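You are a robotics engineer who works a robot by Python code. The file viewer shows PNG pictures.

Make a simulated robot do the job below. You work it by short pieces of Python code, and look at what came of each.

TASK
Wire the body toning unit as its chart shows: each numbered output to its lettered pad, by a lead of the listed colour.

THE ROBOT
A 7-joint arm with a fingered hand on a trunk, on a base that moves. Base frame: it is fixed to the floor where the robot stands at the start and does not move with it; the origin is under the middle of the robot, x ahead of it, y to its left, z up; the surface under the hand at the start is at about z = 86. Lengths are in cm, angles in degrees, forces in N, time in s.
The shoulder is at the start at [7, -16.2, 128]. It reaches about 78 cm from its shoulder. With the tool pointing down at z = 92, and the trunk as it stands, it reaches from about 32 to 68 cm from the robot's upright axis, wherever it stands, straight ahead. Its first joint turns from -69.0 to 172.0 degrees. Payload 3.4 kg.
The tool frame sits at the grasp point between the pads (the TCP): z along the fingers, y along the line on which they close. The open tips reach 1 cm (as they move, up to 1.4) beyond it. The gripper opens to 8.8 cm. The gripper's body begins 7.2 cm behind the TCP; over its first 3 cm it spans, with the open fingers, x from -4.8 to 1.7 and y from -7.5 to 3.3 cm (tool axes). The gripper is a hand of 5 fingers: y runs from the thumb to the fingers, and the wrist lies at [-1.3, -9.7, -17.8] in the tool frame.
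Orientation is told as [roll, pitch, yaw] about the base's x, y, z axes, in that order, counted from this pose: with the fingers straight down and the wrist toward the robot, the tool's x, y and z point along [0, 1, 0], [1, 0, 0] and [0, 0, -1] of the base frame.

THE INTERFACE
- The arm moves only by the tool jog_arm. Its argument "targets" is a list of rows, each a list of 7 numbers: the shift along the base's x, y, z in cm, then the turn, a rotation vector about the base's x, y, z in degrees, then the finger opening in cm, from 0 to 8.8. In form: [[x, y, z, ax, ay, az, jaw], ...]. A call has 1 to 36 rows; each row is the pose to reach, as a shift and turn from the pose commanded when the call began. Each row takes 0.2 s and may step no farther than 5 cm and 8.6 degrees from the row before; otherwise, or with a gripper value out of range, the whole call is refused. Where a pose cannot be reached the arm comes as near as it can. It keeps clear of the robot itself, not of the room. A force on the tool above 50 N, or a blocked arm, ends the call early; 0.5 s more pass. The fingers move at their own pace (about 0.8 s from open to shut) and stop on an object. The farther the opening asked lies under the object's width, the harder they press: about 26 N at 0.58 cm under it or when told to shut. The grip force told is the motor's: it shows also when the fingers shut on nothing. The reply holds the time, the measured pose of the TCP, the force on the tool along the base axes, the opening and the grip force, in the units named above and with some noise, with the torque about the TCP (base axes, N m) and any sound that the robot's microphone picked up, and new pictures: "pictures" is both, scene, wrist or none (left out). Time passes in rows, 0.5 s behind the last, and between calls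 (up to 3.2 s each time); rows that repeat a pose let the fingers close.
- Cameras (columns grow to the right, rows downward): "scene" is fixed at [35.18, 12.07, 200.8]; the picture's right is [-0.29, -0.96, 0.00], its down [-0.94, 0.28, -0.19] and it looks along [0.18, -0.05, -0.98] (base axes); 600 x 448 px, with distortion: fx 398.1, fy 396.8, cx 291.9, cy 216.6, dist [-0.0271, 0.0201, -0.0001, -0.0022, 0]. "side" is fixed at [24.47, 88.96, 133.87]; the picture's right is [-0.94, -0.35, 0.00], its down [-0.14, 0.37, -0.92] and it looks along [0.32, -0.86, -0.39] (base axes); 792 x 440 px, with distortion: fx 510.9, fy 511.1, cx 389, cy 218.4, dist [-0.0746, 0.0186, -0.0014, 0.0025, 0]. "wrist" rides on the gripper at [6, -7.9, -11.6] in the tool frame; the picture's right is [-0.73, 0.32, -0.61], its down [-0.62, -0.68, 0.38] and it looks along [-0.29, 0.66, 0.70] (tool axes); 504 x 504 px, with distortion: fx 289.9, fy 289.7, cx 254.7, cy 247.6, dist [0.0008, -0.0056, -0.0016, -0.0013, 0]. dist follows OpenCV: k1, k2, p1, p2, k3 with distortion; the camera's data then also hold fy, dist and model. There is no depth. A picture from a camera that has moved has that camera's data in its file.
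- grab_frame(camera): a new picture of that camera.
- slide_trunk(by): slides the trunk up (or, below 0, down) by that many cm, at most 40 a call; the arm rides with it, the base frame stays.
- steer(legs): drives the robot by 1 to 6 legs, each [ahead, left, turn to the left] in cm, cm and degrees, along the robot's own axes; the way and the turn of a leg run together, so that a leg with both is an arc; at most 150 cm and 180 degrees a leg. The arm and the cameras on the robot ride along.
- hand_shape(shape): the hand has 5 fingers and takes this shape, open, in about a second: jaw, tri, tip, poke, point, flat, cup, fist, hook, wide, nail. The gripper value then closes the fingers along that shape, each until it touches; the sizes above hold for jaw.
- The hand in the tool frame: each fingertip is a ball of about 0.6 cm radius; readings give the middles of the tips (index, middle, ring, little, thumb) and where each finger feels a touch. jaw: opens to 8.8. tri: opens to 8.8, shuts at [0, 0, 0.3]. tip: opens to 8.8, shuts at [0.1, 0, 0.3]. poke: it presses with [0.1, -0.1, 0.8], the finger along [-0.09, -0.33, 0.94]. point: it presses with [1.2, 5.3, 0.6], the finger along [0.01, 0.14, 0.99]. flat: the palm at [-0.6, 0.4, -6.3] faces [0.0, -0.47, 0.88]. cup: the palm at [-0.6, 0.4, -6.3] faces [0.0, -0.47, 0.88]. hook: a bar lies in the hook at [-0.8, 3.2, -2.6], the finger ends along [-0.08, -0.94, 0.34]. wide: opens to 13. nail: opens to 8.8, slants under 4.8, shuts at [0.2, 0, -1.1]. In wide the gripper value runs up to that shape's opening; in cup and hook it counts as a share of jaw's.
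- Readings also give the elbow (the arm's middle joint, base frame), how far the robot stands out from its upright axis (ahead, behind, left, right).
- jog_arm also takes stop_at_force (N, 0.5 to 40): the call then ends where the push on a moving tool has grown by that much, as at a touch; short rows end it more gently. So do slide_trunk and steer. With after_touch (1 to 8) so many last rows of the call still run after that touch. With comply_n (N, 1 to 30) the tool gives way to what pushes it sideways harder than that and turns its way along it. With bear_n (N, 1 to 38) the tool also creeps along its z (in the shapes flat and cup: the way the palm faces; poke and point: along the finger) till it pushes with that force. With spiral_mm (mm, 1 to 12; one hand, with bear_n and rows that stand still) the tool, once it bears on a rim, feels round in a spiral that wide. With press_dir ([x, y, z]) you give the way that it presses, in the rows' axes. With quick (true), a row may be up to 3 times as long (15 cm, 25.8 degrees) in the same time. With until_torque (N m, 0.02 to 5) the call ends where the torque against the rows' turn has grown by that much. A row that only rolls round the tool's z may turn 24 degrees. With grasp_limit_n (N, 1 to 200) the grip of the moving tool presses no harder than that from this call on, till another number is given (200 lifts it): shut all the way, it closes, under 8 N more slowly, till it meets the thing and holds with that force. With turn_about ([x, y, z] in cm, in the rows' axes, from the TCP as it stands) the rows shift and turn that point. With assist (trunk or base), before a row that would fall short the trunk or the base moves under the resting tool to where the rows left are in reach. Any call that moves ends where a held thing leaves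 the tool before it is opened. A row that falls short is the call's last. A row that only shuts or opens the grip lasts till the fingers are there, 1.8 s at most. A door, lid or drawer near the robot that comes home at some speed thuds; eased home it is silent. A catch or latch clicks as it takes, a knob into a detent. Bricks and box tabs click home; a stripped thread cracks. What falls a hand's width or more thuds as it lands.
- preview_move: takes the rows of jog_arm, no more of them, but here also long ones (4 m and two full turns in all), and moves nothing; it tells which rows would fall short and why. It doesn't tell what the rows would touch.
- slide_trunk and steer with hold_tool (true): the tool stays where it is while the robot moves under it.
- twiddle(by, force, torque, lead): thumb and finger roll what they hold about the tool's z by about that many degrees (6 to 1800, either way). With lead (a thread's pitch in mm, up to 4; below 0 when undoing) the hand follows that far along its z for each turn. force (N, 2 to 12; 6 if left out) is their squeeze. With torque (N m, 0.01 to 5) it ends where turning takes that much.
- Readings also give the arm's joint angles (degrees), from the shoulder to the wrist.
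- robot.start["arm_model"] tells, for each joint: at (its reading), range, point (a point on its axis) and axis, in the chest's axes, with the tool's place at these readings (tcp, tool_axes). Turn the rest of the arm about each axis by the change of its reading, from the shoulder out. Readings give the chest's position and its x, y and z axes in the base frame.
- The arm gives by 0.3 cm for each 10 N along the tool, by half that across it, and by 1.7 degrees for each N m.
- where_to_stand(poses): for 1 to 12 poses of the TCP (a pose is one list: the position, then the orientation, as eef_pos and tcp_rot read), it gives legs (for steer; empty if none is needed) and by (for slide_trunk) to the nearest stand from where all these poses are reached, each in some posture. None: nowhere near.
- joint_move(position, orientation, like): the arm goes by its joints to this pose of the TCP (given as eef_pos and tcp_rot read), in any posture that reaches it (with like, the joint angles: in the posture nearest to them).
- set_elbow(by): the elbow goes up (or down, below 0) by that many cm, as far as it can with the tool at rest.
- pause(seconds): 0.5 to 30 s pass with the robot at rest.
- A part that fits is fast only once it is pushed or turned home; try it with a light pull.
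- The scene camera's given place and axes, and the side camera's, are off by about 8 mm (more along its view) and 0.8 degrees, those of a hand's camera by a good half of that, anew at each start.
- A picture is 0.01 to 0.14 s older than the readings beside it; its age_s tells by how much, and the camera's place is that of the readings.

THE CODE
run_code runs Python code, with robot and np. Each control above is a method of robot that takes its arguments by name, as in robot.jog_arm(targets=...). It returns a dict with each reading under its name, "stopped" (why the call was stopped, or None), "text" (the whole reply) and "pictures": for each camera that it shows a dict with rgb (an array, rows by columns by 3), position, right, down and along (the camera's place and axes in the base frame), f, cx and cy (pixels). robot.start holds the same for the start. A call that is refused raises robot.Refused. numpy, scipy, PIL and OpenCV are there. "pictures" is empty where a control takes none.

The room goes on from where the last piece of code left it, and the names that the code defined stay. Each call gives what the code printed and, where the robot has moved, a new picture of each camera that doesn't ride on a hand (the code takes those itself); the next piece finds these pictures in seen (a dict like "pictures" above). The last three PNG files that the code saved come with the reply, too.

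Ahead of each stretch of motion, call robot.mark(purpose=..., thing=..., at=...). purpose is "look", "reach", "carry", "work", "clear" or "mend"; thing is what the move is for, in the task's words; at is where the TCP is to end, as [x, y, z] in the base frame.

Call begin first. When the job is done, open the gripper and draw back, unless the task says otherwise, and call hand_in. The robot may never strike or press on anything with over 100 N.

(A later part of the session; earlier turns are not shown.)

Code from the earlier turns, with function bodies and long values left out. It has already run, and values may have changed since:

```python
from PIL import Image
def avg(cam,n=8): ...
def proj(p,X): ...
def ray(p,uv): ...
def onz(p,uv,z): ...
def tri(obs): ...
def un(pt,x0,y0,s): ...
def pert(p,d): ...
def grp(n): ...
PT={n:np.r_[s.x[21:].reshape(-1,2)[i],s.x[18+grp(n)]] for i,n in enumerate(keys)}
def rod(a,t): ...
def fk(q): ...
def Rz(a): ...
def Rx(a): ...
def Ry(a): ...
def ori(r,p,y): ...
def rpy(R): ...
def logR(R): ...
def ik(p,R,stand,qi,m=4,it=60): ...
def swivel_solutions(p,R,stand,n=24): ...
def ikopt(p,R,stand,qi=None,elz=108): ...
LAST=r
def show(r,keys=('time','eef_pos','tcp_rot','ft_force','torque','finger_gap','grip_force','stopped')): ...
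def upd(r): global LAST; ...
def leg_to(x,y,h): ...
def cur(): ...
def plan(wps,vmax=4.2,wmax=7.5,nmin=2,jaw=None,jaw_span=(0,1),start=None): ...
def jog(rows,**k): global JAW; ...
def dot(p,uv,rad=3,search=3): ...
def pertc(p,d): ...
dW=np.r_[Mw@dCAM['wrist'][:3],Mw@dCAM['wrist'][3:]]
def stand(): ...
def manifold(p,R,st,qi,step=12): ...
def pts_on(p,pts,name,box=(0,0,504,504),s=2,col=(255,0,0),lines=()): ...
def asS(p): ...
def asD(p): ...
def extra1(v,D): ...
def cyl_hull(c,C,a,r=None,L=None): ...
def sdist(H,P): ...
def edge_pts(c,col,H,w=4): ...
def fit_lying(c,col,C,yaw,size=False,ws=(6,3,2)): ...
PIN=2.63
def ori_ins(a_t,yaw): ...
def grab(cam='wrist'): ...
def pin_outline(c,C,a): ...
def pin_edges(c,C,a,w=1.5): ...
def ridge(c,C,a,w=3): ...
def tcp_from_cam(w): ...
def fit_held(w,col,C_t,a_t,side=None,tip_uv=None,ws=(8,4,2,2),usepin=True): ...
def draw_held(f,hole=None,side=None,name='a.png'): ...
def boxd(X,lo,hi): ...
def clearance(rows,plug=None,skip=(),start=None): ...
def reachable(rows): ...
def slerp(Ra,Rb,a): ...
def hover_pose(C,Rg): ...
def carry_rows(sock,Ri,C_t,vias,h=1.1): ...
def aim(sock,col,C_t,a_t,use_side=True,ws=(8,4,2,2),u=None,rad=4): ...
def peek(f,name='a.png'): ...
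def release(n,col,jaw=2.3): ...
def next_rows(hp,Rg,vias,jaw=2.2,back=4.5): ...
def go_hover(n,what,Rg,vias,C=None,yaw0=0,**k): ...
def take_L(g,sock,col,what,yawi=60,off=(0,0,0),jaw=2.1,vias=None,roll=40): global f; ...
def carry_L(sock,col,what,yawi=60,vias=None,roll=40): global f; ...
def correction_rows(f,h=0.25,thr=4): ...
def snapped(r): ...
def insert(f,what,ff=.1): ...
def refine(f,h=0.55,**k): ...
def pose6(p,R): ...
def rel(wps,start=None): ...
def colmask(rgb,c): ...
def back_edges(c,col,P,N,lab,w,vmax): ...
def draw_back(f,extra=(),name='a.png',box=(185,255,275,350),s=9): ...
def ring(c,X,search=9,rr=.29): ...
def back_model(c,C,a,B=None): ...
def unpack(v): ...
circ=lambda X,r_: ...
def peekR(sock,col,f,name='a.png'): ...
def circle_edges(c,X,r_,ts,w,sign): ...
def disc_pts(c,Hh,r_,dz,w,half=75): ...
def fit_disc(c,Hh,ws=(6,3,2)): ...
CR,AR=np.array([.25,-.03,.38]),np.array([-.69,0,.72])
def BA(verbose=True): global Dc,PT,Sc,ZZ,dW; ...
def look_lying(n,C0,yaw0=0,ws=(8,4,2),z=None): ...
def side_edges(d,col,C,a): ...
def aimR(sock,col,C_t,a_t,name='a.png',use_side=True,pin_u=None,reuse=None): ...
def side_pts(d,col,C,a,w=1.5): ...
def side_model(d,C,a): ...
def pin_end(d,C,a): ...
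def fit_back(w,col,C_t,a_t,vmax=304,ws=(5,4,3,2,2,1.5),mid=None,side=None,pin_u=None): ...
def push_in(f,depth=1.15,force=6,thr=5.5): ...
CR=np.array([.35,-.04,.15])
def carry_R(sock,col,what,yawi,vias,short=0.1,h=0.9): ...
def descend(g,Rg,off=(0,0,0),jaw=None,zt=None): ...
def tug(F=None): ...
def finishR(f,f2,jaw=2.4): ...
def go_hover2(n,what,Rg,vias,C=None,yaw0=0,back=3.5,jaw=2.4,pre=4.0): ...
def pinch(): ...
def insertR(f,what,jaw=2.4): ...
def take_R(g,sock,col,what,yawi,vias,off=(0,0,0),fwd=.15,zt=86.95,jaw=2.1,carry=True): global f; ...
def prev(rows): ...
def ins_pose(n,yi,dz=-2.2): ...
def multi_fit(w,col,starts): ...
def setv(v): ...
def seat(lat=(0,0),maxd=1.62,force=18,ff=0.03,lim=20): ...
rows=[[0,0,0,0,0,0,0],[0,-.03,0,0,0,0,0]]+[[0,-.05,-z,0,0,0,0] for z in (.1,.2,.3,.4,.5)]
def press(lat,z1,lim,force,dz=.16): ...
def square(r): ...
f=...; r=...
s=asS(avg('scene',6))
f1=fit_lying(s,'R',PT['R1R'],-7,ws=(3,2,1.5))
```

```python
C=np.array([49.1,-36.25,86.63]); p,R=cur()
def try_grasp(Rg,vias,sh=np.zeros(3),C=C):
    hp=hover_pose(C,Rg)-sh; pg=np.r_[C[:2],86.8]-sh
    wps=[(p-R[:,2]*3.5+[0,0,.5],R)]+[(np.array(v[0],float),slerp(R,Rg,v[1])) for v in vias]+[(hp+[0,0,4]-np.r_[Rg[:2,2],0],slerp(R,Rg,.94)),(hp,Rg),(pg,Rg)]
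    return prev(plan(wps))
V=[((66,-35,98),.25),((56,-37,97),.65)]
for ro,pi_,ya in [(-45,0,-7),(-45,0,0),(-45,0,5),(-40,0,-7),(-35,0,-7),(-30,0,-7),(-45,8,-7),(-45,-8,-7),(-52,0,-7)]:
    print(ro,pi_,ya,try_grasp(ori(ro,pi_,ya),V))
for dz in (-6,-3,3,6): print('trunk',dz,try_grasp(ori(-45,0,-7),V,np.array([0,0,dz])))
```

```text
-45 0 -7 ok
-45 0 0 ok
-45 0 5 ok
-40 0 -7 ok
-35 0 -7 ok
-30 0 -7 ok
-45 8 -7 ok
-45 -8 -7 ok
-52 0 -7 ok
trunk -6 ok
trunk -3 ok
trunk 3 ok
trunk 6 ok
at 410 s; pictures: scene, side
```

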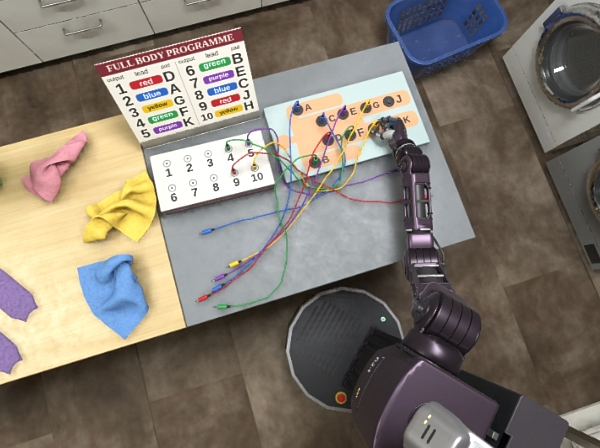

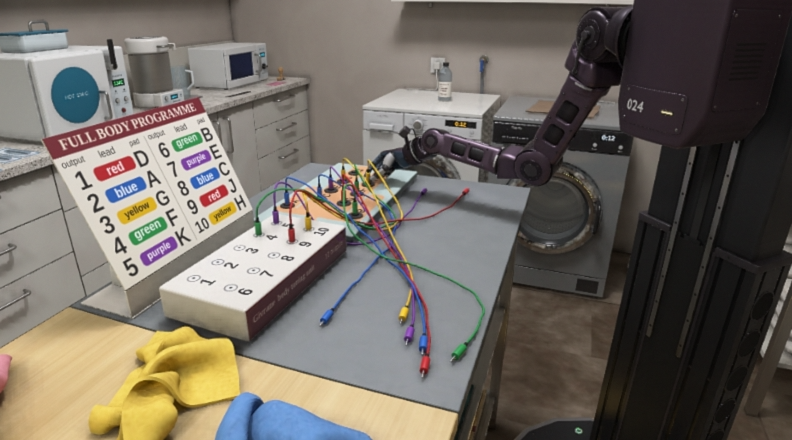

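```python
g=go_hover2('R1R','red lead plug for pad J',ori(-45,0,-7),[((66,-36,96.5),.25),((56,-38,94.5),.62)],C=C,yaw0=-7,jaw=2.1,pre=2.3)
```

```text
17 {}
time=413.5 | eef_pos=[48.72, -34.15, 89.82] | tcp_rot=[-45.2, 0.0, -7.2] | ft_force=[-0.4, 0.8, -0.9] | torque=[-0.03, 0.0, 0.01] | finger_gap=2.07 | grip_force=0.1 | stopped=None
[-24.9, 4.1, 40.9, 122.0, -28.6, -75.2, 1.7] [14.76, -24.79, 99.61] None
R1R at [ 48.8  -36.58  86.63] yaw -7.1 inliers 71 expected [ 49.1  -36.25  86.63]
at 413 s; pictures: scene, side, a.png
```

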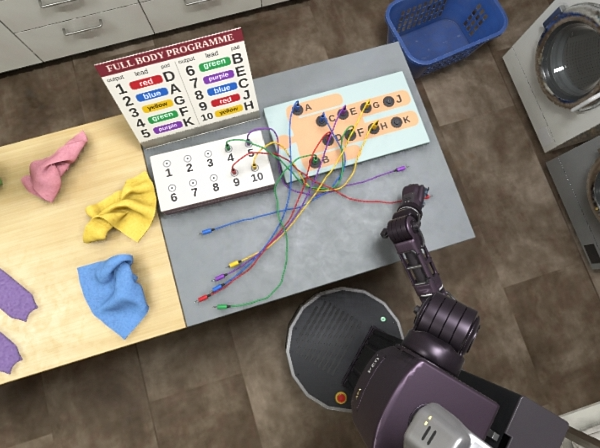

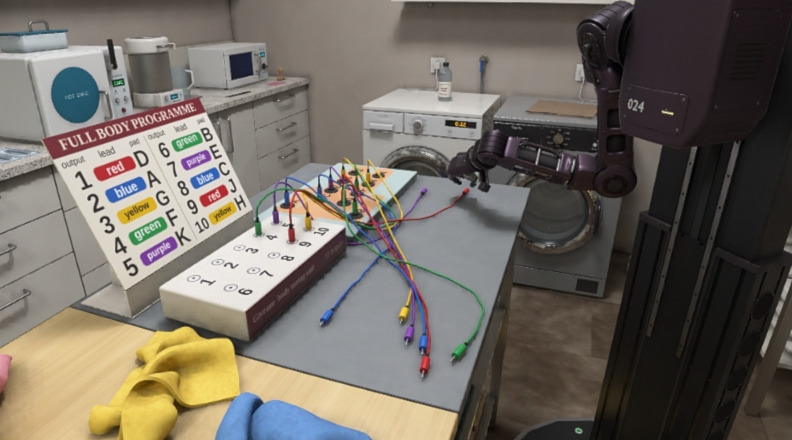

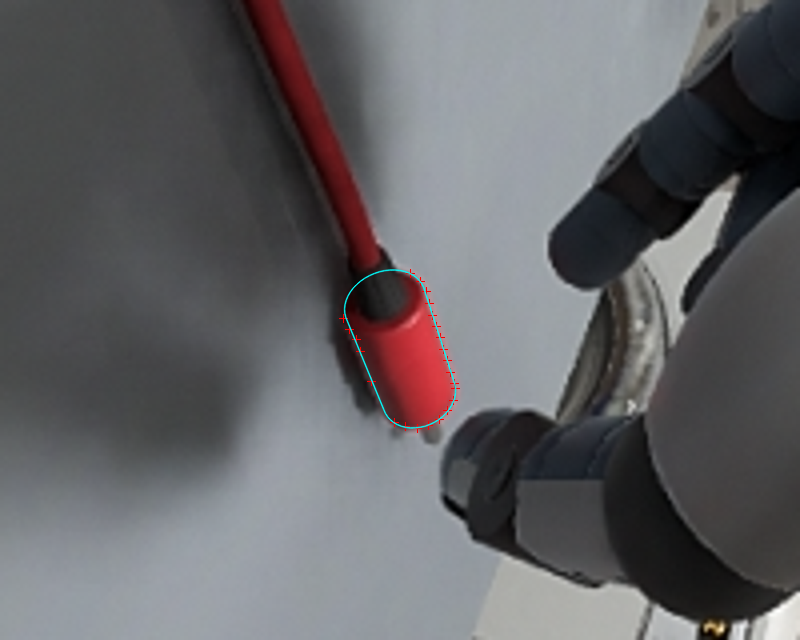

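```python
Rg=ori(-45,0,g['yaw']); pg=np.r_[g['C'][:2],86.85]; a_t=AR/np.linalg.norm(AR); Ri=ori_ins(a_t,-50); hd=np.r_[Ri[:2,2],0]; hd/=np.linalg.norm(hd); pi=PT['J']+[0,0,.9+PIN]-hd*.1-Ri@CR
VJ=[((57,-38,94),.3),((69,-39,96.5),.7)]
rows=plan([(pg,Rg),(pg+[0,.4,2.5],Rg)]+[(np.array(v[0],float),slerp(Rg,Ri,v[1])) for v in VJ]+[(pi+[0,0,3]-hd*1.5,slerp(Rg,Ri,.96)),(pi,Ri),(pi-[0,0,3],Ri)],vmax=3,wmax=6)
ok=prev(rows); print(len(rows),ok)
if ok=='ok':
    LIM=11
    take_R(g,'J','R','red lead plug for pad J',-50,lambda p:VJ,off=(-.05,0,0),zt=86.88,jaw=2.1)
    print(LAST['fingertips'],LAST['grip_force'])
```

```text
22 ok
time=416.3 | eef_pos=[48.89, -36.54, 86.94] | tcp_rot=[-45.0, -0.3, -7.0] | ft_force=[0.4, -0.3, 1.7] | torque=[-0.02, -0.02, -0.01] | finger_gap=2.07 | grip_force=0.2 | stopped=stopped in row 9: the force on the tool changed by as much as was asked; the commanded pose now lies on the row's line, as far along as the tool got
touch [[0.32, 1.81, 1.07], None, None, None, None] None
time=417.2 | eef_pos=[48.9, -36.5, 86.99] | tcp_rot=[-45.0, -0.3, -6.9] | ft_force=[1.1, -0.1, 3.1] | torque=[-0.03, -0.04, 0.01] | finger_gap=0.31 | grip_force=10.8 | stopped=None
touch [[0.11, 0.82, 0.72], None, None, None, [-0.01, -0.61, 0.31]] [0.15 1.01 0.42] [-0.03 -1.11  0.34]
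17 {'board': (1.8, 13, 21)}
time=421.3 | eef_pos=[80.33, -36.23, 92.38] | tcp_rot=[43.8, 0.1, -50.0] | ft_force=[0.4, 0.3, 0.3] | torque=[-0.04, 0.04, -0.01] | finger_gap=0.59 | grip_force=4.9 | stopped=None
[23.0, 38.1, 71.1, 46.6, 20.9, -41.5, 18.1] [41.63, -23.51, 107.64] None
  side outline residuals [-0.24 -0.24  0.37  0.38  0.18 -0.16 -0.27]
{'a': array([-0.04, -0.05, -1.  ]), 'C_t': array([ 0.31, -0.03,  0.25]), 'a_t': array([-0.73,  0.01,  0.68]), 'n': 69, 'sc': -0.014, 'bias': [0.07, -0.1, 0.0, -0.11, 0.44]} 
  disc pts 34 camshift [-0.07  0.02 -0.04] err wrist-only [ 0.22  0.01 -0.78] ERR [ 0.2   0.01 -0.81] ridge 57
[[0.06, 0.9, 0.45], [-0.71, -0.27, -4.88], [-2.07, -0.42, -5.39], [-3.07, -0.5, -5.89], [0.1, -1.09, 0.22]] 4.9
at 421 s; pictures: scene, side, a.png
```

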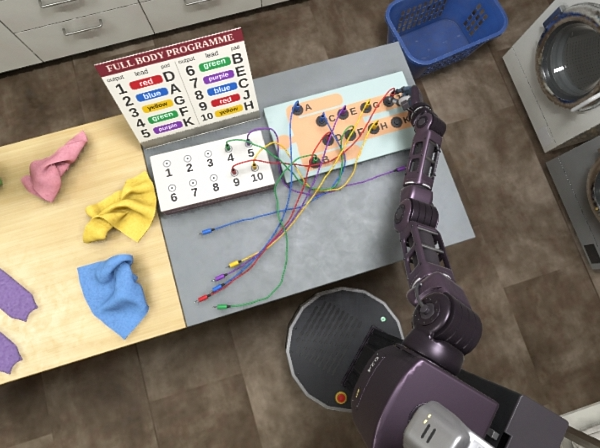

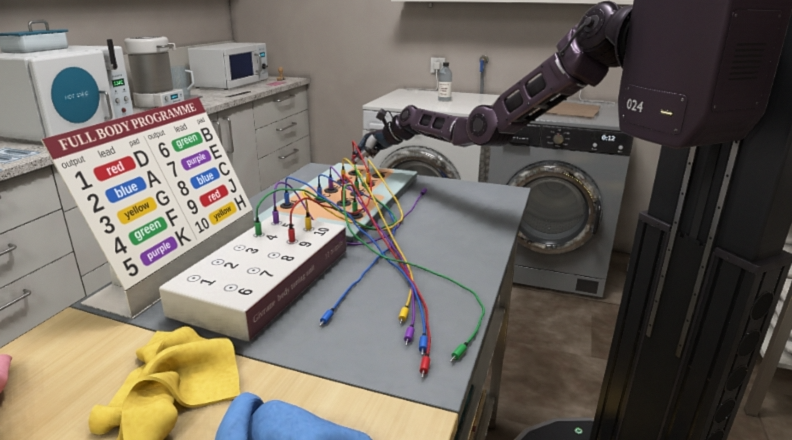

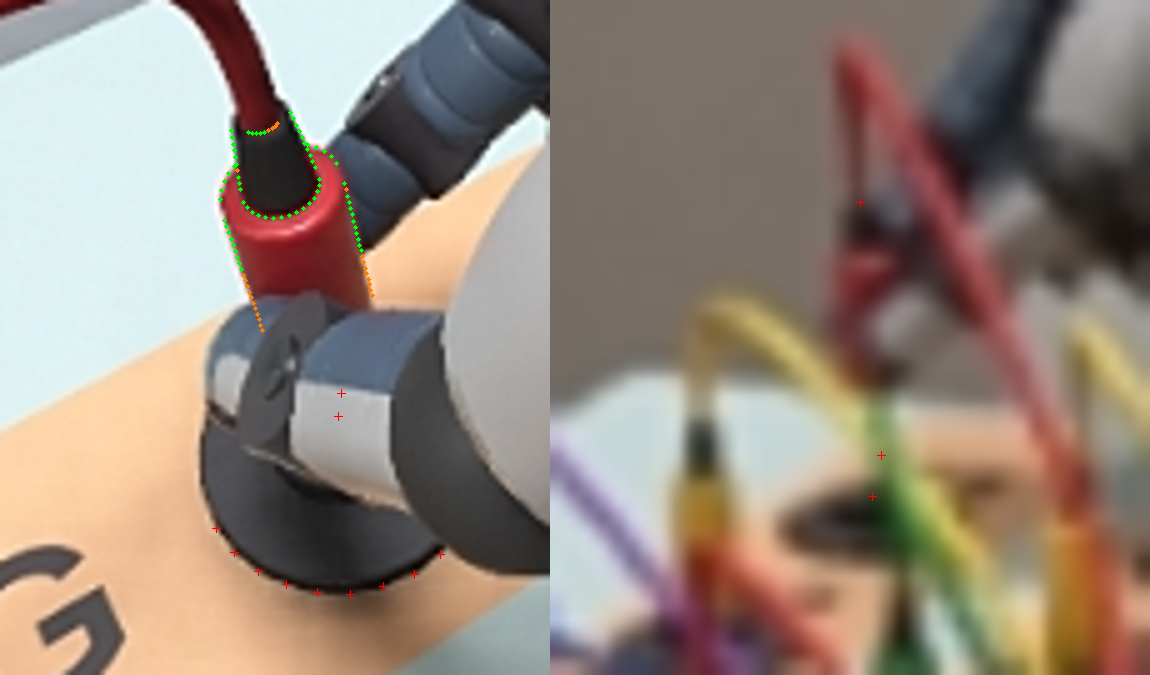

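```python
robot.mark(purpose='work',thing='red lead plug into pad J',at=(PT['J']+[0,0,1.4]).round(1).tolist())
r=jog(correction_rows(f,h=.4,thr=3),grasp_limit_n=6); show(r); print(r['fingertips'])
f=aimR('J','R',f['C_t'],f['a_t'])
```

```text
time=423.1 | eef_pos=[80.48, -36.39, 91.75] | tcp_rot=[47.3, 0.3, -49.9] | ft_force=[-0.1, 0.4, -0.2] | torque=[-0.01, -0.03, 0.0] | finger_gap=0.35 | grip_force=2.6 | stopped=None
[[0.12, 0.94, 0.4], [-0.71, -0.27, -4.65], [-2.06, -0.53, -5.14], [-3.14, -0.63, -5.59], [0.13, -1.04, 0.33]]
  side outline residuals [-0.07  0.04  0.95  0.65   nan   nan   nan]
{'a': array([-0.07,  0.01, -1.  ]), 'C_t': array([ 0.28, -0.1 ,  0.25]), 'a_t': array([-0.77, -0.04,  0.64]), 'n': 61, 'sc': -0.008, 'bias': [0.03, 0.16, 0.01, -0.23, 0.48]} 
  disc pts 33 camshift [ 0.    0.01 -0.  ] err wrist-only [ 0.02 -0.07 -0.2 ] ERR [ 0.24 -0.11 -0.27] ridge 58
at 423 s; pictures: scene, side, a.png
```

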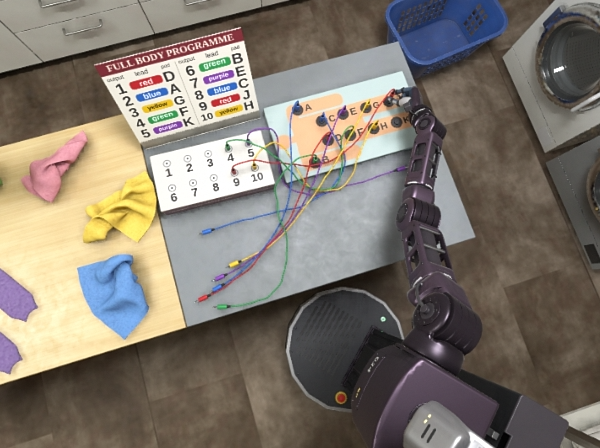

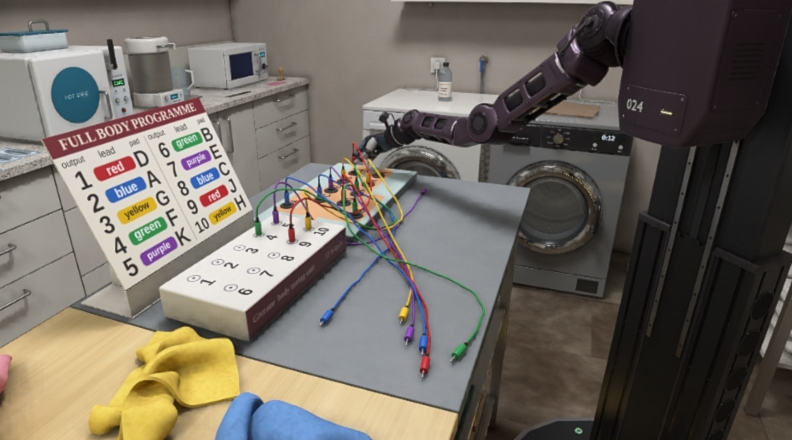

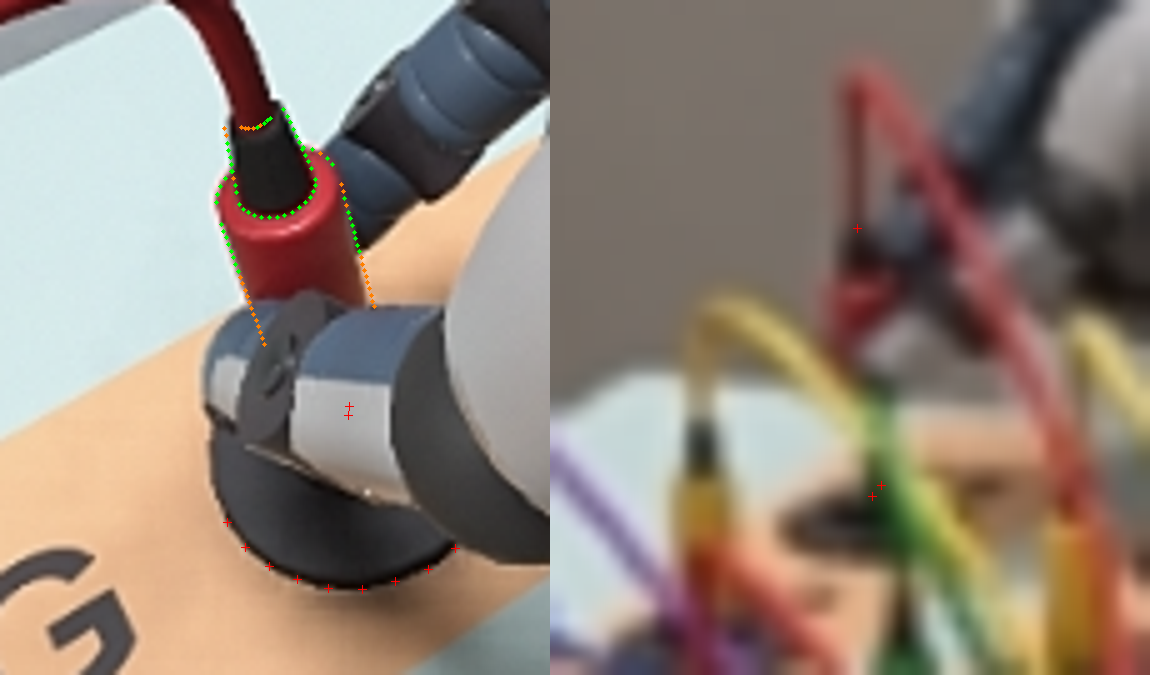

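```python
f=aimR('J','R',np.array([.3,-.04,.25]),np.array([-.73,0,.68]),use_side=False)
f['tip']=f['tip']+[0,0,.05]
r,dep=push_in(f,depth=1.05,force=3.5); print(r['fingertips'])
f=aimR('J','R',f['C_t'],f['a_t'],use_side=False); print(f['C']-PT['J'])
```

```text
{'a': array([-0.03,  0.  , -1.  ]), 'C_t': array([ 0.28, -0.02,  0.34]), 'a_t': array([-0.75, -0.01,  0.66]), 'n': 61, 'sc': -0.009, 'bias': [0.09, -0.04, -0.06, -0.15, 0.44]} 
  disc pts 33 camshift [ 0.    0.01 -0.  ] err wrist-only [ 0.02 -0.08 -0.2 ] ERR [ 0.02 -0.08 -0.2 ] ridge None
time=426.0 | eef_pos=[80.47, -36.5, 91.11] | tcp_rot=[47.3, 0.4, -49.9] | ft_force=[0.0, 0.9, -0.5] | torque=[0.0, 0.04, 0.0] | finger_gap=0.58 | grip_force=5.3 | stopped=stopped in row 12: the force on the tool changed by as much as was asked; the commanded pose now lies on the row's line, as far along as the tool got
depth by arm 0.39 None
[[0.07, 0.83, 0.38], [-0.81, -0.3, -4.72], [-2.11, -0.41, -5.33], [-3.13, -0.52, -5.76], [0.04, -1.15, 0.32]]
{'a': array([-0.03,  0.  , -1.  ]), 'C_t': array([ 0.28, -0.05,  0.28]), 'a_t': array([-0.75, -0.02,  0.66]), 'n': 63, 'sc': -0.014, 'bias': [0.05, -0.0, -0.05, -0.08, 0.29]} 
  disc pts 32 camshift [-0.13  0.05 -0.09] err wrist-only [-0.01  0.06  0.54] ERR [-0.01  0.06  0.54] ridge None
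[ 0.09 -0.07  2.09]
at 426 s; pictures: scene, side, a.png
```

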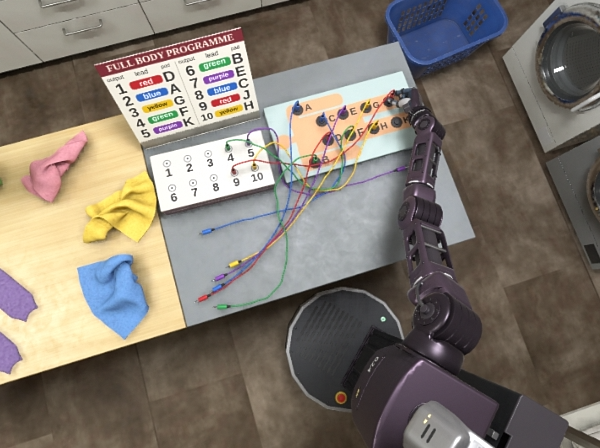

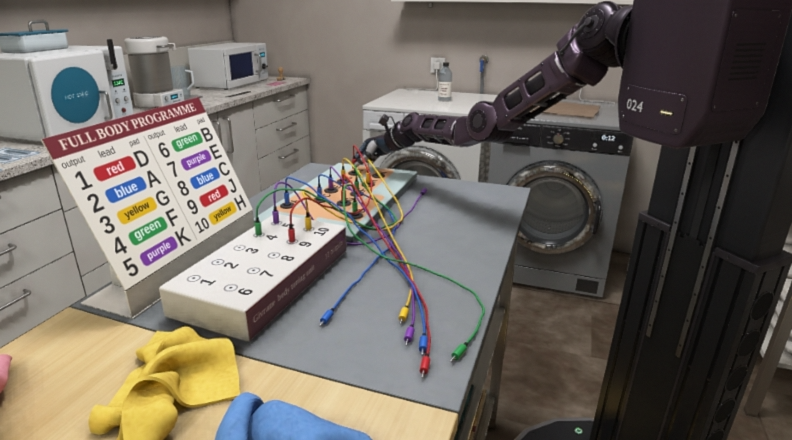

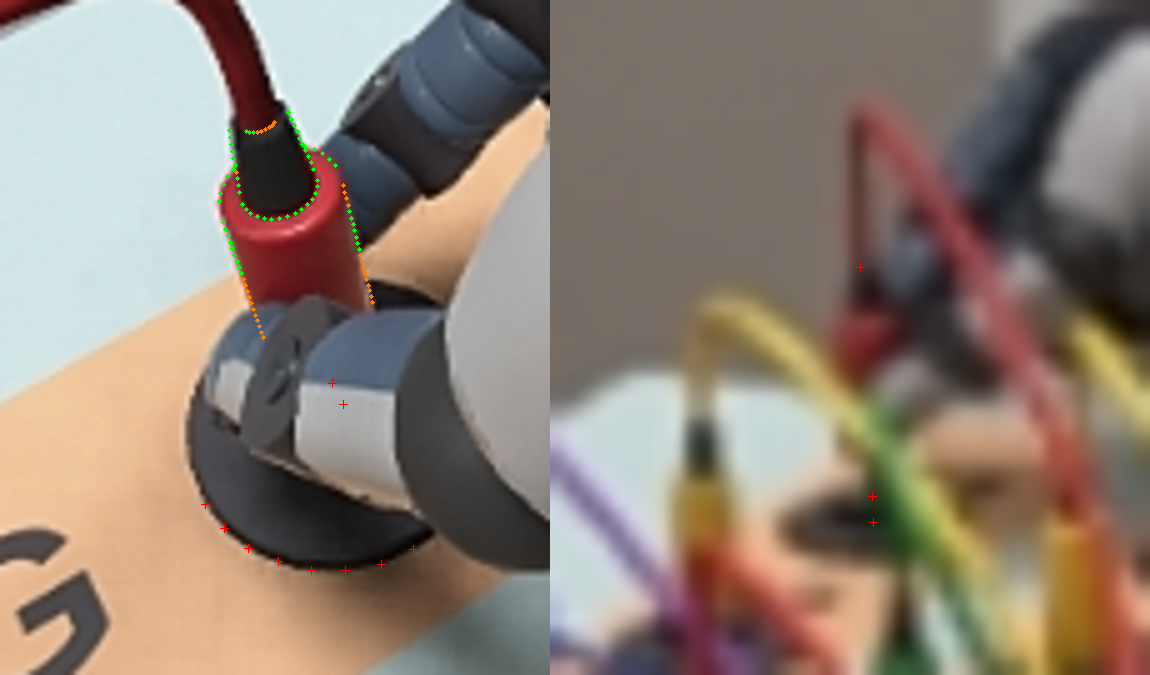

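```python
def home(f,look,jaw=2.4,z1=.9):
    so,col=f['sock'],f['col']
    r=press(np.clip(f['a'][:2]*1.5,-.1,.1),z1,12,8)
    f=look(f); print(f['C']-PT[so]); done=False
    if not snapped(r) and square(r) and f['a'][2]<-.994 and PT[so][2]-f['tip'][2]>.45:
        r=press(np.clip(f['a'][:2]*1.2,-.08,.08),1.2,19,15,.18)
    if snapped(r) and tug(): release(so,col,jaw); done=True
    f=look(f); print(f['C']-PT[so],'DONE' if done else 'NOT DONE'); return done,f
lookR=lambda f: aimR(f['sock'],f['col'],f['C_t'],f['a_t'],use_side=False)
ok,f=home(f,lookR)
```

```text
time=428.1 | eef_pos=[80.29, -36.49, 90.86] | tcp_rot=[47.7, 0.2, -50.1] | ft_force=[-0.2, 3.5, 5.0] | torque=[0.03, 0.01, 0.03] | finger_gap=0.39 | grip_force=12.0 | stopped=stopped in row 6: the force on the tool changed by as much as was asked; the commanded pose now lies on the row's line, as far along as the tool got
heard None [0.33, 0.62, 0.35] [-0.1, -1.01, 0.12]
{'a': array([-0.03,  0.04, -1.  ]), 'C_t': array([ 0.27, -0.02,  0.28]), 'a_t': array([-0.74, -0.05,  0.68]), 'n': 63, 'sc': -0.006, 'bias': [-0.02, -0.07, -0.02, 0.05, 1.15]} 
  disc pts 28 camshift [-0.08  0.01 -0.05] err wrist-only [0.   0.03 0.76] ERR [0.   0.03 0.76] ridge None
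[ 0.07 -0.14  1.87]
{'a': array([-0.03,  0.04, -1.  ]), 'C_t': array([ 0.27, -0.02,  0.28]), 'a_t': array([-0.74, -0.05,  0.68]), 'n': 63, 'sc': -0.006, 'bias': [-0.01, -0.08, -0.05, 0.04, 1.27]} 
  disc pts 28 camshift [-0.08  0.01 -0.05] err wrist-only [0.01 0.03 0.75] ERR [0.01 0.03 0.75] ridge None
[ 0.06 -0.14  1.87] NOT DONE
at 428 s; pictures: scene, side, a.png
```

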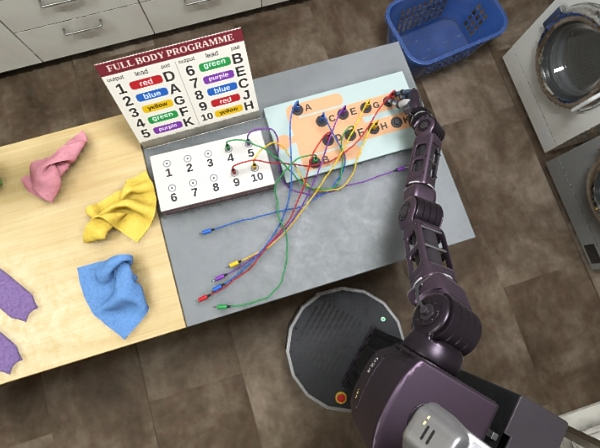

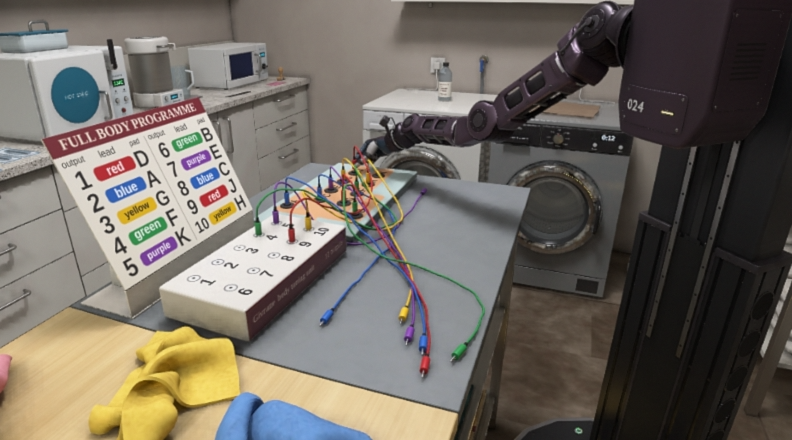

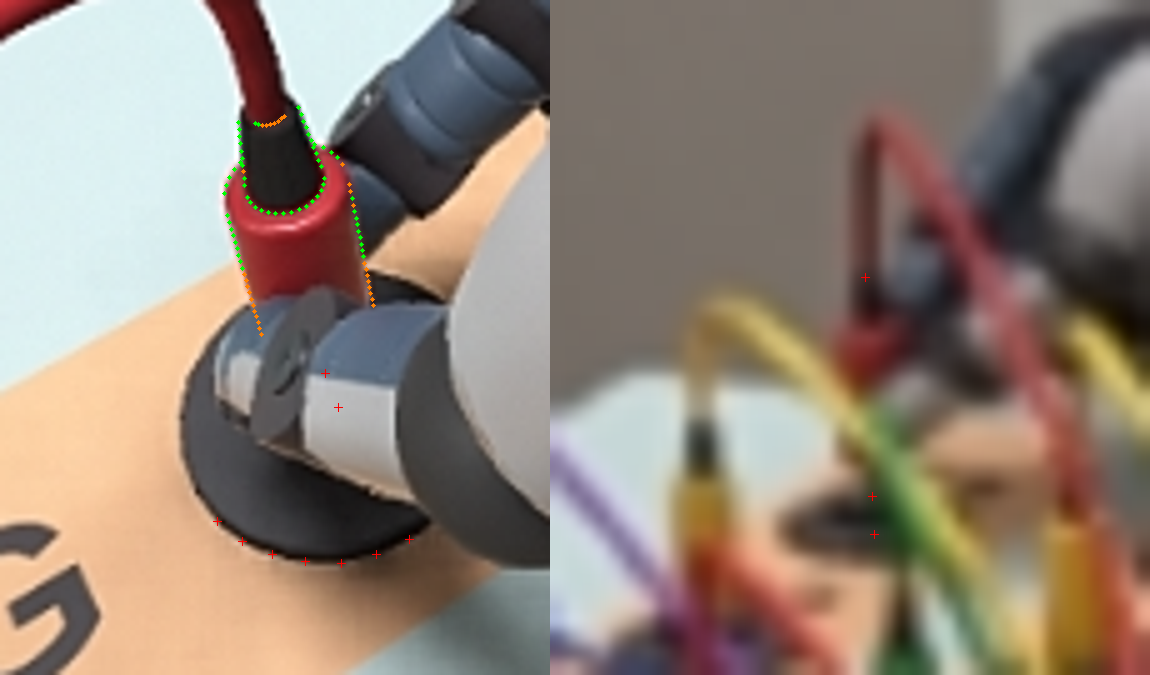

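```python
r=jog([[0,.1,0,0,0,0,0],[-.02,.17,0,0,0,0,0],[-.02,.17,0,0,0,0,0]],grasp_limit_n=6); show(r); print(r['fingertips'][0],r['fingertips'][4],r.get('mean force'))
f=lookR(f); print(f['C']-PT['J'])
if square(r):
    ok,f=home(f,lookR,z1=.4)
```

```text
time=429.3 | eef_pos=[80.33, -36.25, 90.78] | tcp_rot=[47.6, 0.5, -49.6] | ft_force=[0.9, -1.0, 3.0] | torque=[-0.06, -0.01, 0.04] | finger_gap=0.53 | grip_force=6.2 | stopped=None
[0.1, 0.71, 0.24] [0.16, -1.06, 0.19] None
{'a': array([-0.02,  0.02, -1.  ]), 'C_t': array([0.39, 0.07, 0.13]), 'a_t': array([-0.74, -0.02,  0.67]), 'n': 74, 'sc': -0.019, 'bias': [0.01, 0.01, -0.1, -0.12, 0.29]} 
  disc pts 30 camshift [-0.1   0.09 -0.08] err wrist-only [0.03 0.05 0.7 ] ERR [0.03 0.05 0.7 ] ridge None
[ 0.04 -0.1   1.93]
time=430.2 | eef_pos=[80.09, -36.15, 90.59] | tcp_rot=[47.6, 0.5, -49.7] | ft_force=[0.4, 0.0, 5.5] | torque=[-0.02, -0.08, 0.01] | finger_gap=0.4 | grip_force=11.4 | stopped=None
heard None [0.33, 0.84, 0.39] [0.25, -0.82, 0.17]
{'a': array([-0.03,  0.02, -1.  ]), 'C_t': array([0.53, 0.13, 0.09]), 'a_t': array([-0.75, -0.03,  0.66]), 'n': 81, 'sc': -0.015, 'bias': [0.02, -0.02, -0.08, -0.02, 0.35]} 
  disc pts 28 camshift [-0.07  0.05 -0.06] err wrist-only [0.12 0.01 0.67] ERR [0.12 0.01 0.67] ridge None
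[-0.04 -0.07  1.96]
time=431.9 | eef_pos=[80.08, -36.47, 90.15] | tcp_rot=[48.0, -0.1, -49.8] | ft_force=[0.0, 1.3, 15.5] | torque=[-0.02, -0.09, 0.05] | finger_gap=0.39 | grip_force=18.6 | stopped=None
heard None [0.09, 0.59, 0.27] [0.57, -0.76, 0.23]
{'a': array([-0.01,  0.06, -1.  ]), 'C_t': array([ 0.95,  0.07, -0.13]), 'a_t': array([-0.72, -0.05,  0.69]), 'n': 81, 'sc': -0.033, 'bias': [0.0, 0.02, -0.02, -0.02, 0.48]} 
  disc pts 27 camshift [-0.13  0.12 -0.11] err wrist-only [ 0.08 -0.02  0.66] ERR [ 0.08 -0.02  0.66] ridge None
[-0.05 -0.13  1.96] NOT DONE
at 432 s; pictures: scene, side, a.png
```

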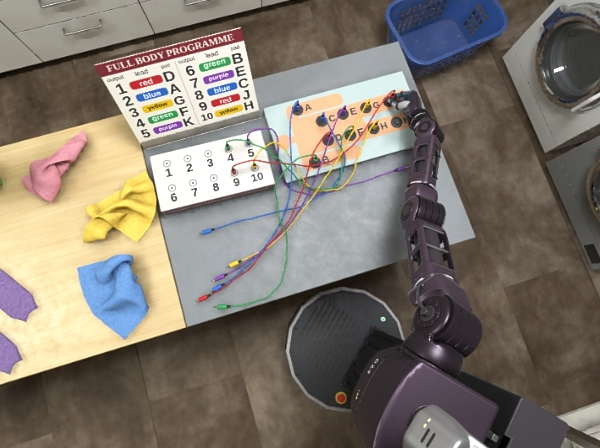

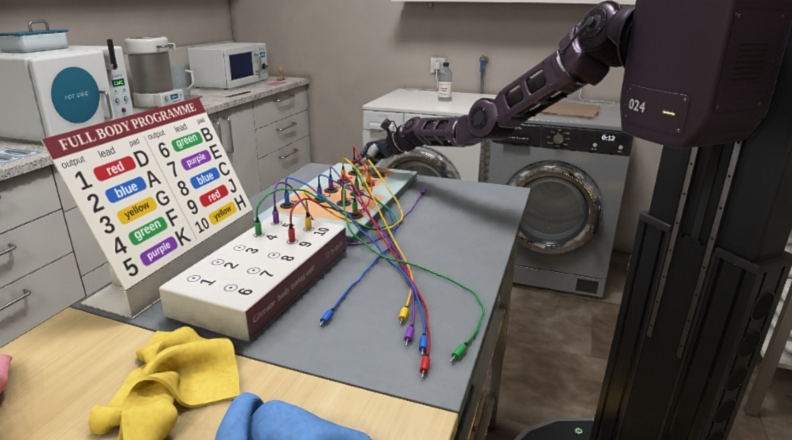

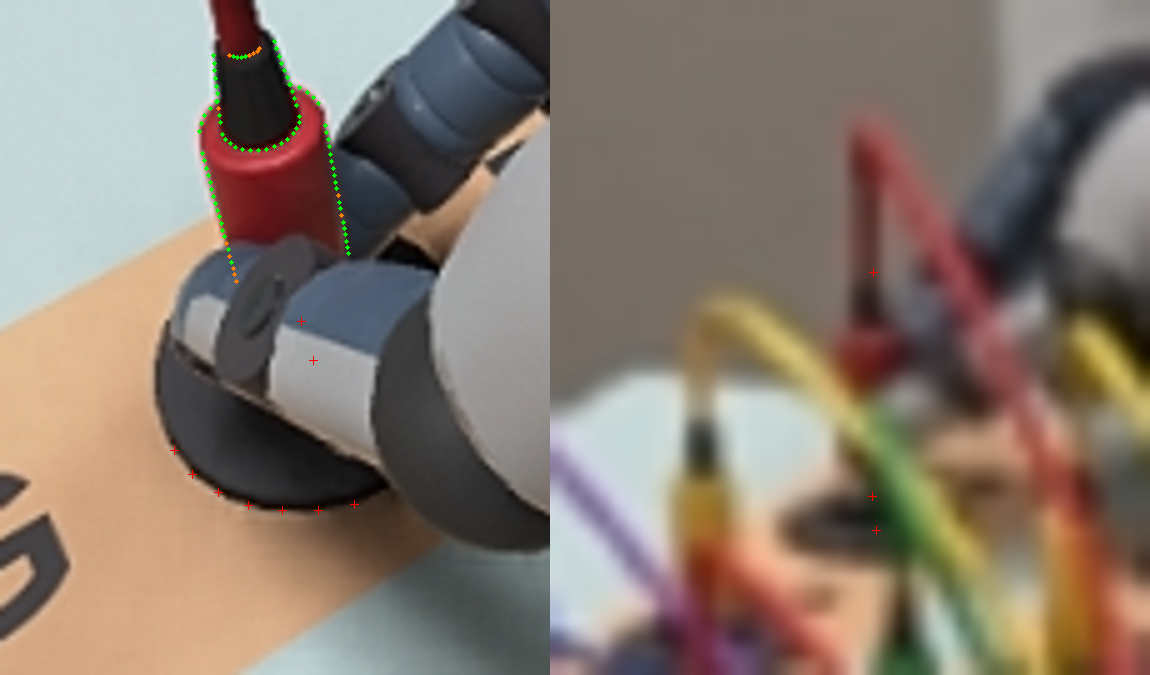

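```python
R=cur()[1]; h=np.r_[R[:2,2],0]; h/=np.linalg.norm(h)
r=press(h[:2]*.16+[0,.06],.62,200,9,.14)
if snapped(r) and tug(): release('J','R',2.4)
f=lookR(f); print(f['C']-PT['J'])
```

```text
time=433.2 | eef_pos=[80.29, -36.55, 89.83] | tcp_rot=[48.3, -0.1, -49.9] | ft_force=[-3.2, -1.4, 17.7] | torque=[-0.1, -0.12, 0.06] | finger_gap=0.35 | grip_force=25.6 | stopped=None
heard snap [0.29, 0.48, 0.31] [0.62, -0.87, 0.22]
pull [-0.16, -3.98, -3.01] rise 0.28 None
time=436.6 | eef_pos=[80.37, -35.92, 89.99] | tcp_rot=[47.4, 0.6, -49.9] | ft_force=[0.0, 0.2, -1.1] | torque=[-0.01, 0.02, -0.02] | finger_gap=2.77 | grip_force=0.1 | stopped=None
{'a': array([-0.01, -0.02, -1.  ]), 'C_t': array([ 0.53,  0.14, -0.22]), 'a_t': array([-0.75,  0.01,  0.66]), 'n': 78, 'sc': -0.02, 'bias': [0.06, 0.05, -0.08, -0.18, 0.09]} 
  disc pts 0 camshift [0. 0. 0.] err wrist-only [0.06 0.07 0.97] ERR [0.06 0.07 0.97] ridge None
[-0.02 -0.03  1.66]
at 437 s; pictures: scene, side, a.png
```

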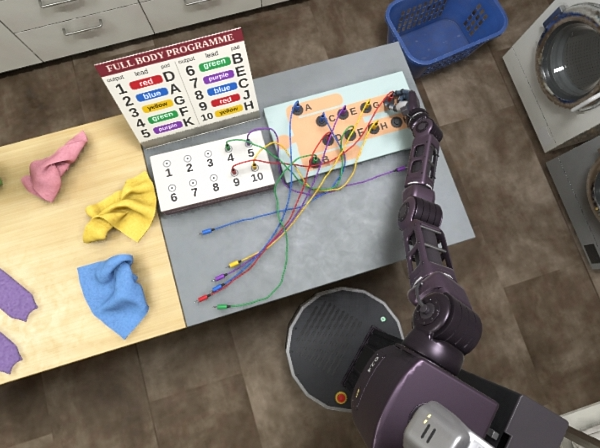

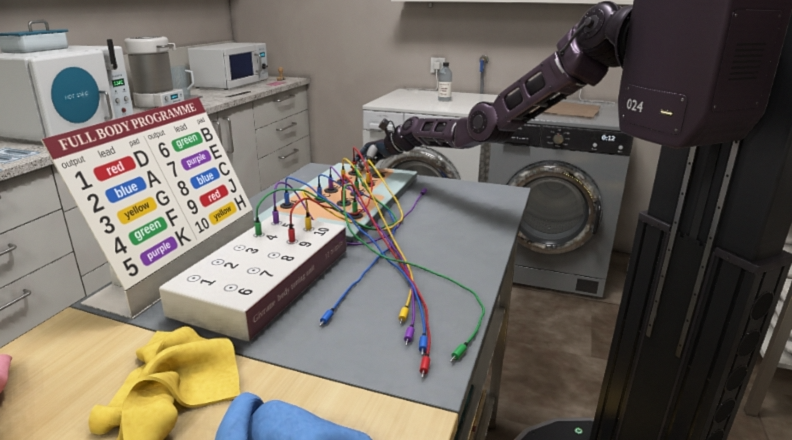

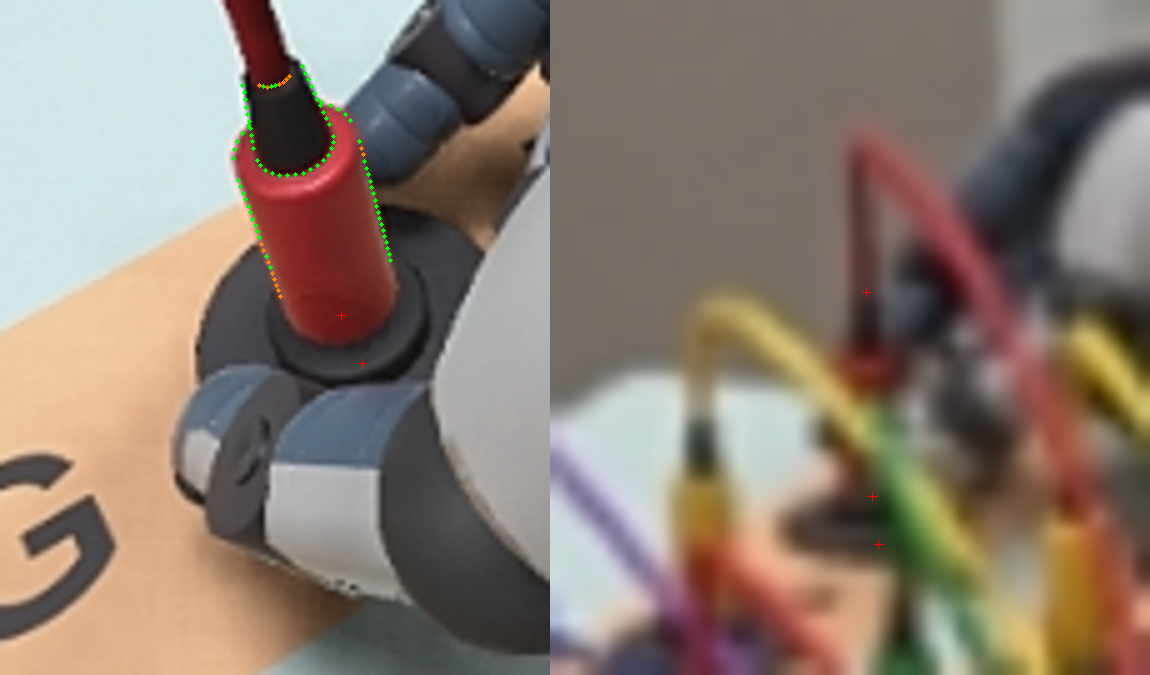

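```python
def circ(c,C,r,n=60): t=np.linspace(0,2*np.pi,n); return proj(c,np.array(C)+np.c_[r*np.cos(t),r*np.sin(t),0*t])
def gapview(w,n,name='a.png',rb=.87,s=12,shift=(0,0,0)):
    c=pertc(w,dW); H=PT[n]+shift; u=proj(c,H)[0]; x0,y0=int(u[0])-40,int(u[1])-45
    return pts_on(w,[],name,(x0,y0,x0+80,y0+80),s,lines=[circ(c,H,rb)[::1],circ(c,H,.6),circ(c,H+[0,0,2.5],.6)])
w=avg('wrist',4); gapview(w,'J'); pts_on(w,[],'b.png',(0,0,504,504),2);
```

```text
at 437 s; pictures: a.png, b.png
```

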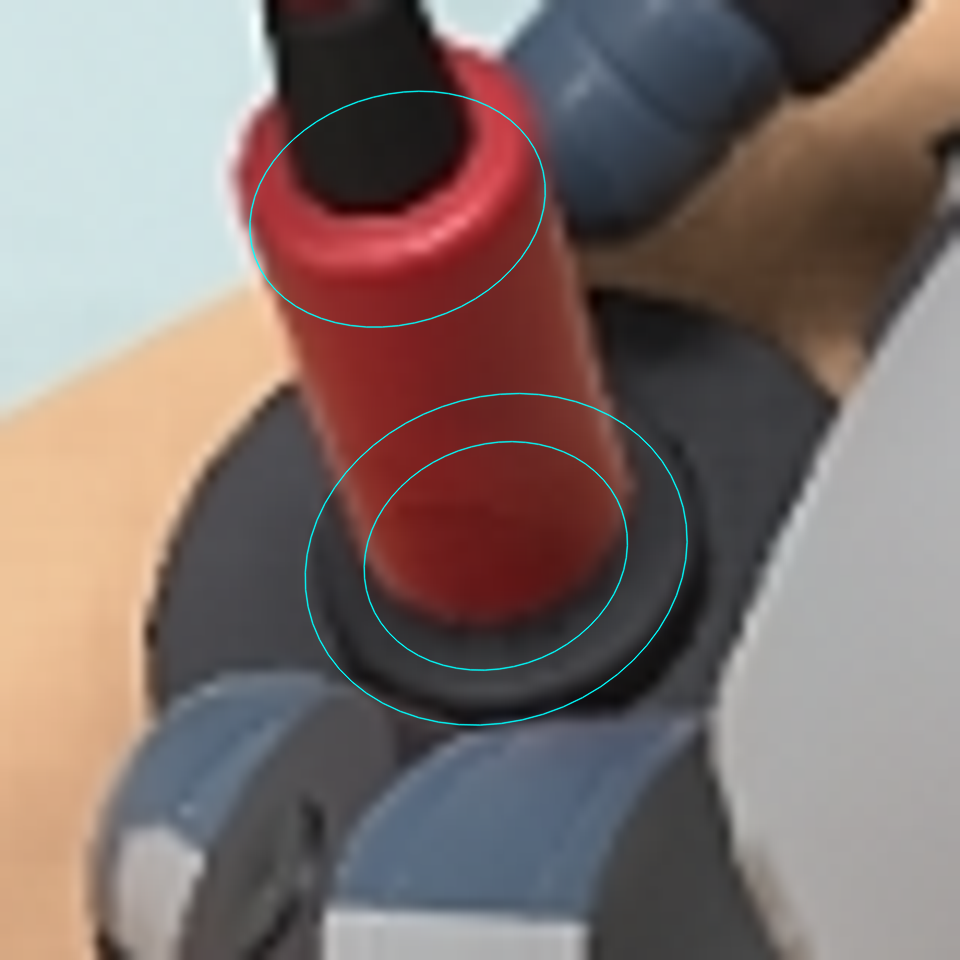

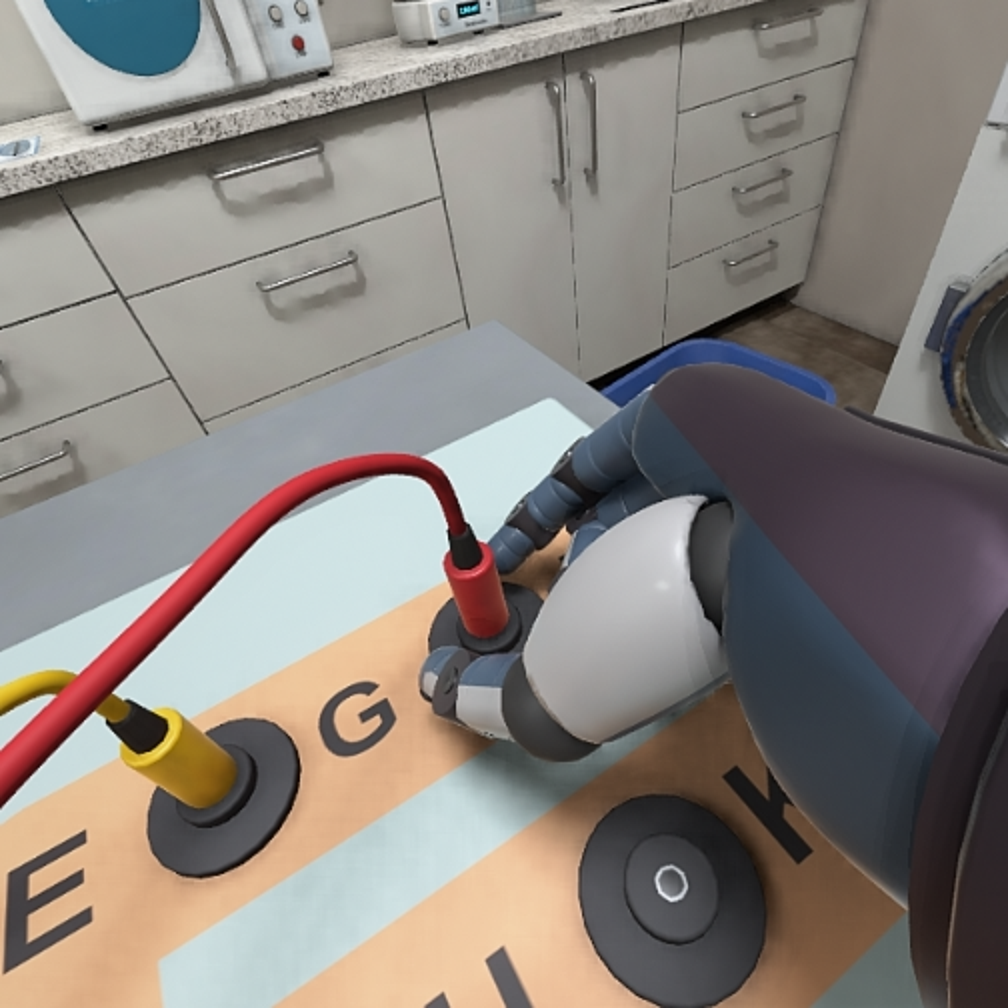

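```python
gapview(w,'G',name='a.png',s=10)
d=asD(avg('side',12))
ims=[]
for n in ['A','C','E','G','J','B','D','F','H','4','5','9','10']:
    u=proj(d,PT[n])[0]; x0,y0=int(u[0])-8,int(u[1])-20
    ims.append(pts_on(d,proj(d,[PT[n],PT[n]+[0,0,2.5],PT[n]+[0,0,3.5]]),None,(x0,y0,x0+16,y0+26),12))
Image.fromarray(np.vstack([np.hstack(ims[:7]),np.hstack(ims[7:]+[ims[0]*0])])).save('b.png')
```

```text
at 437 s; pictures: a.png, b.png
```

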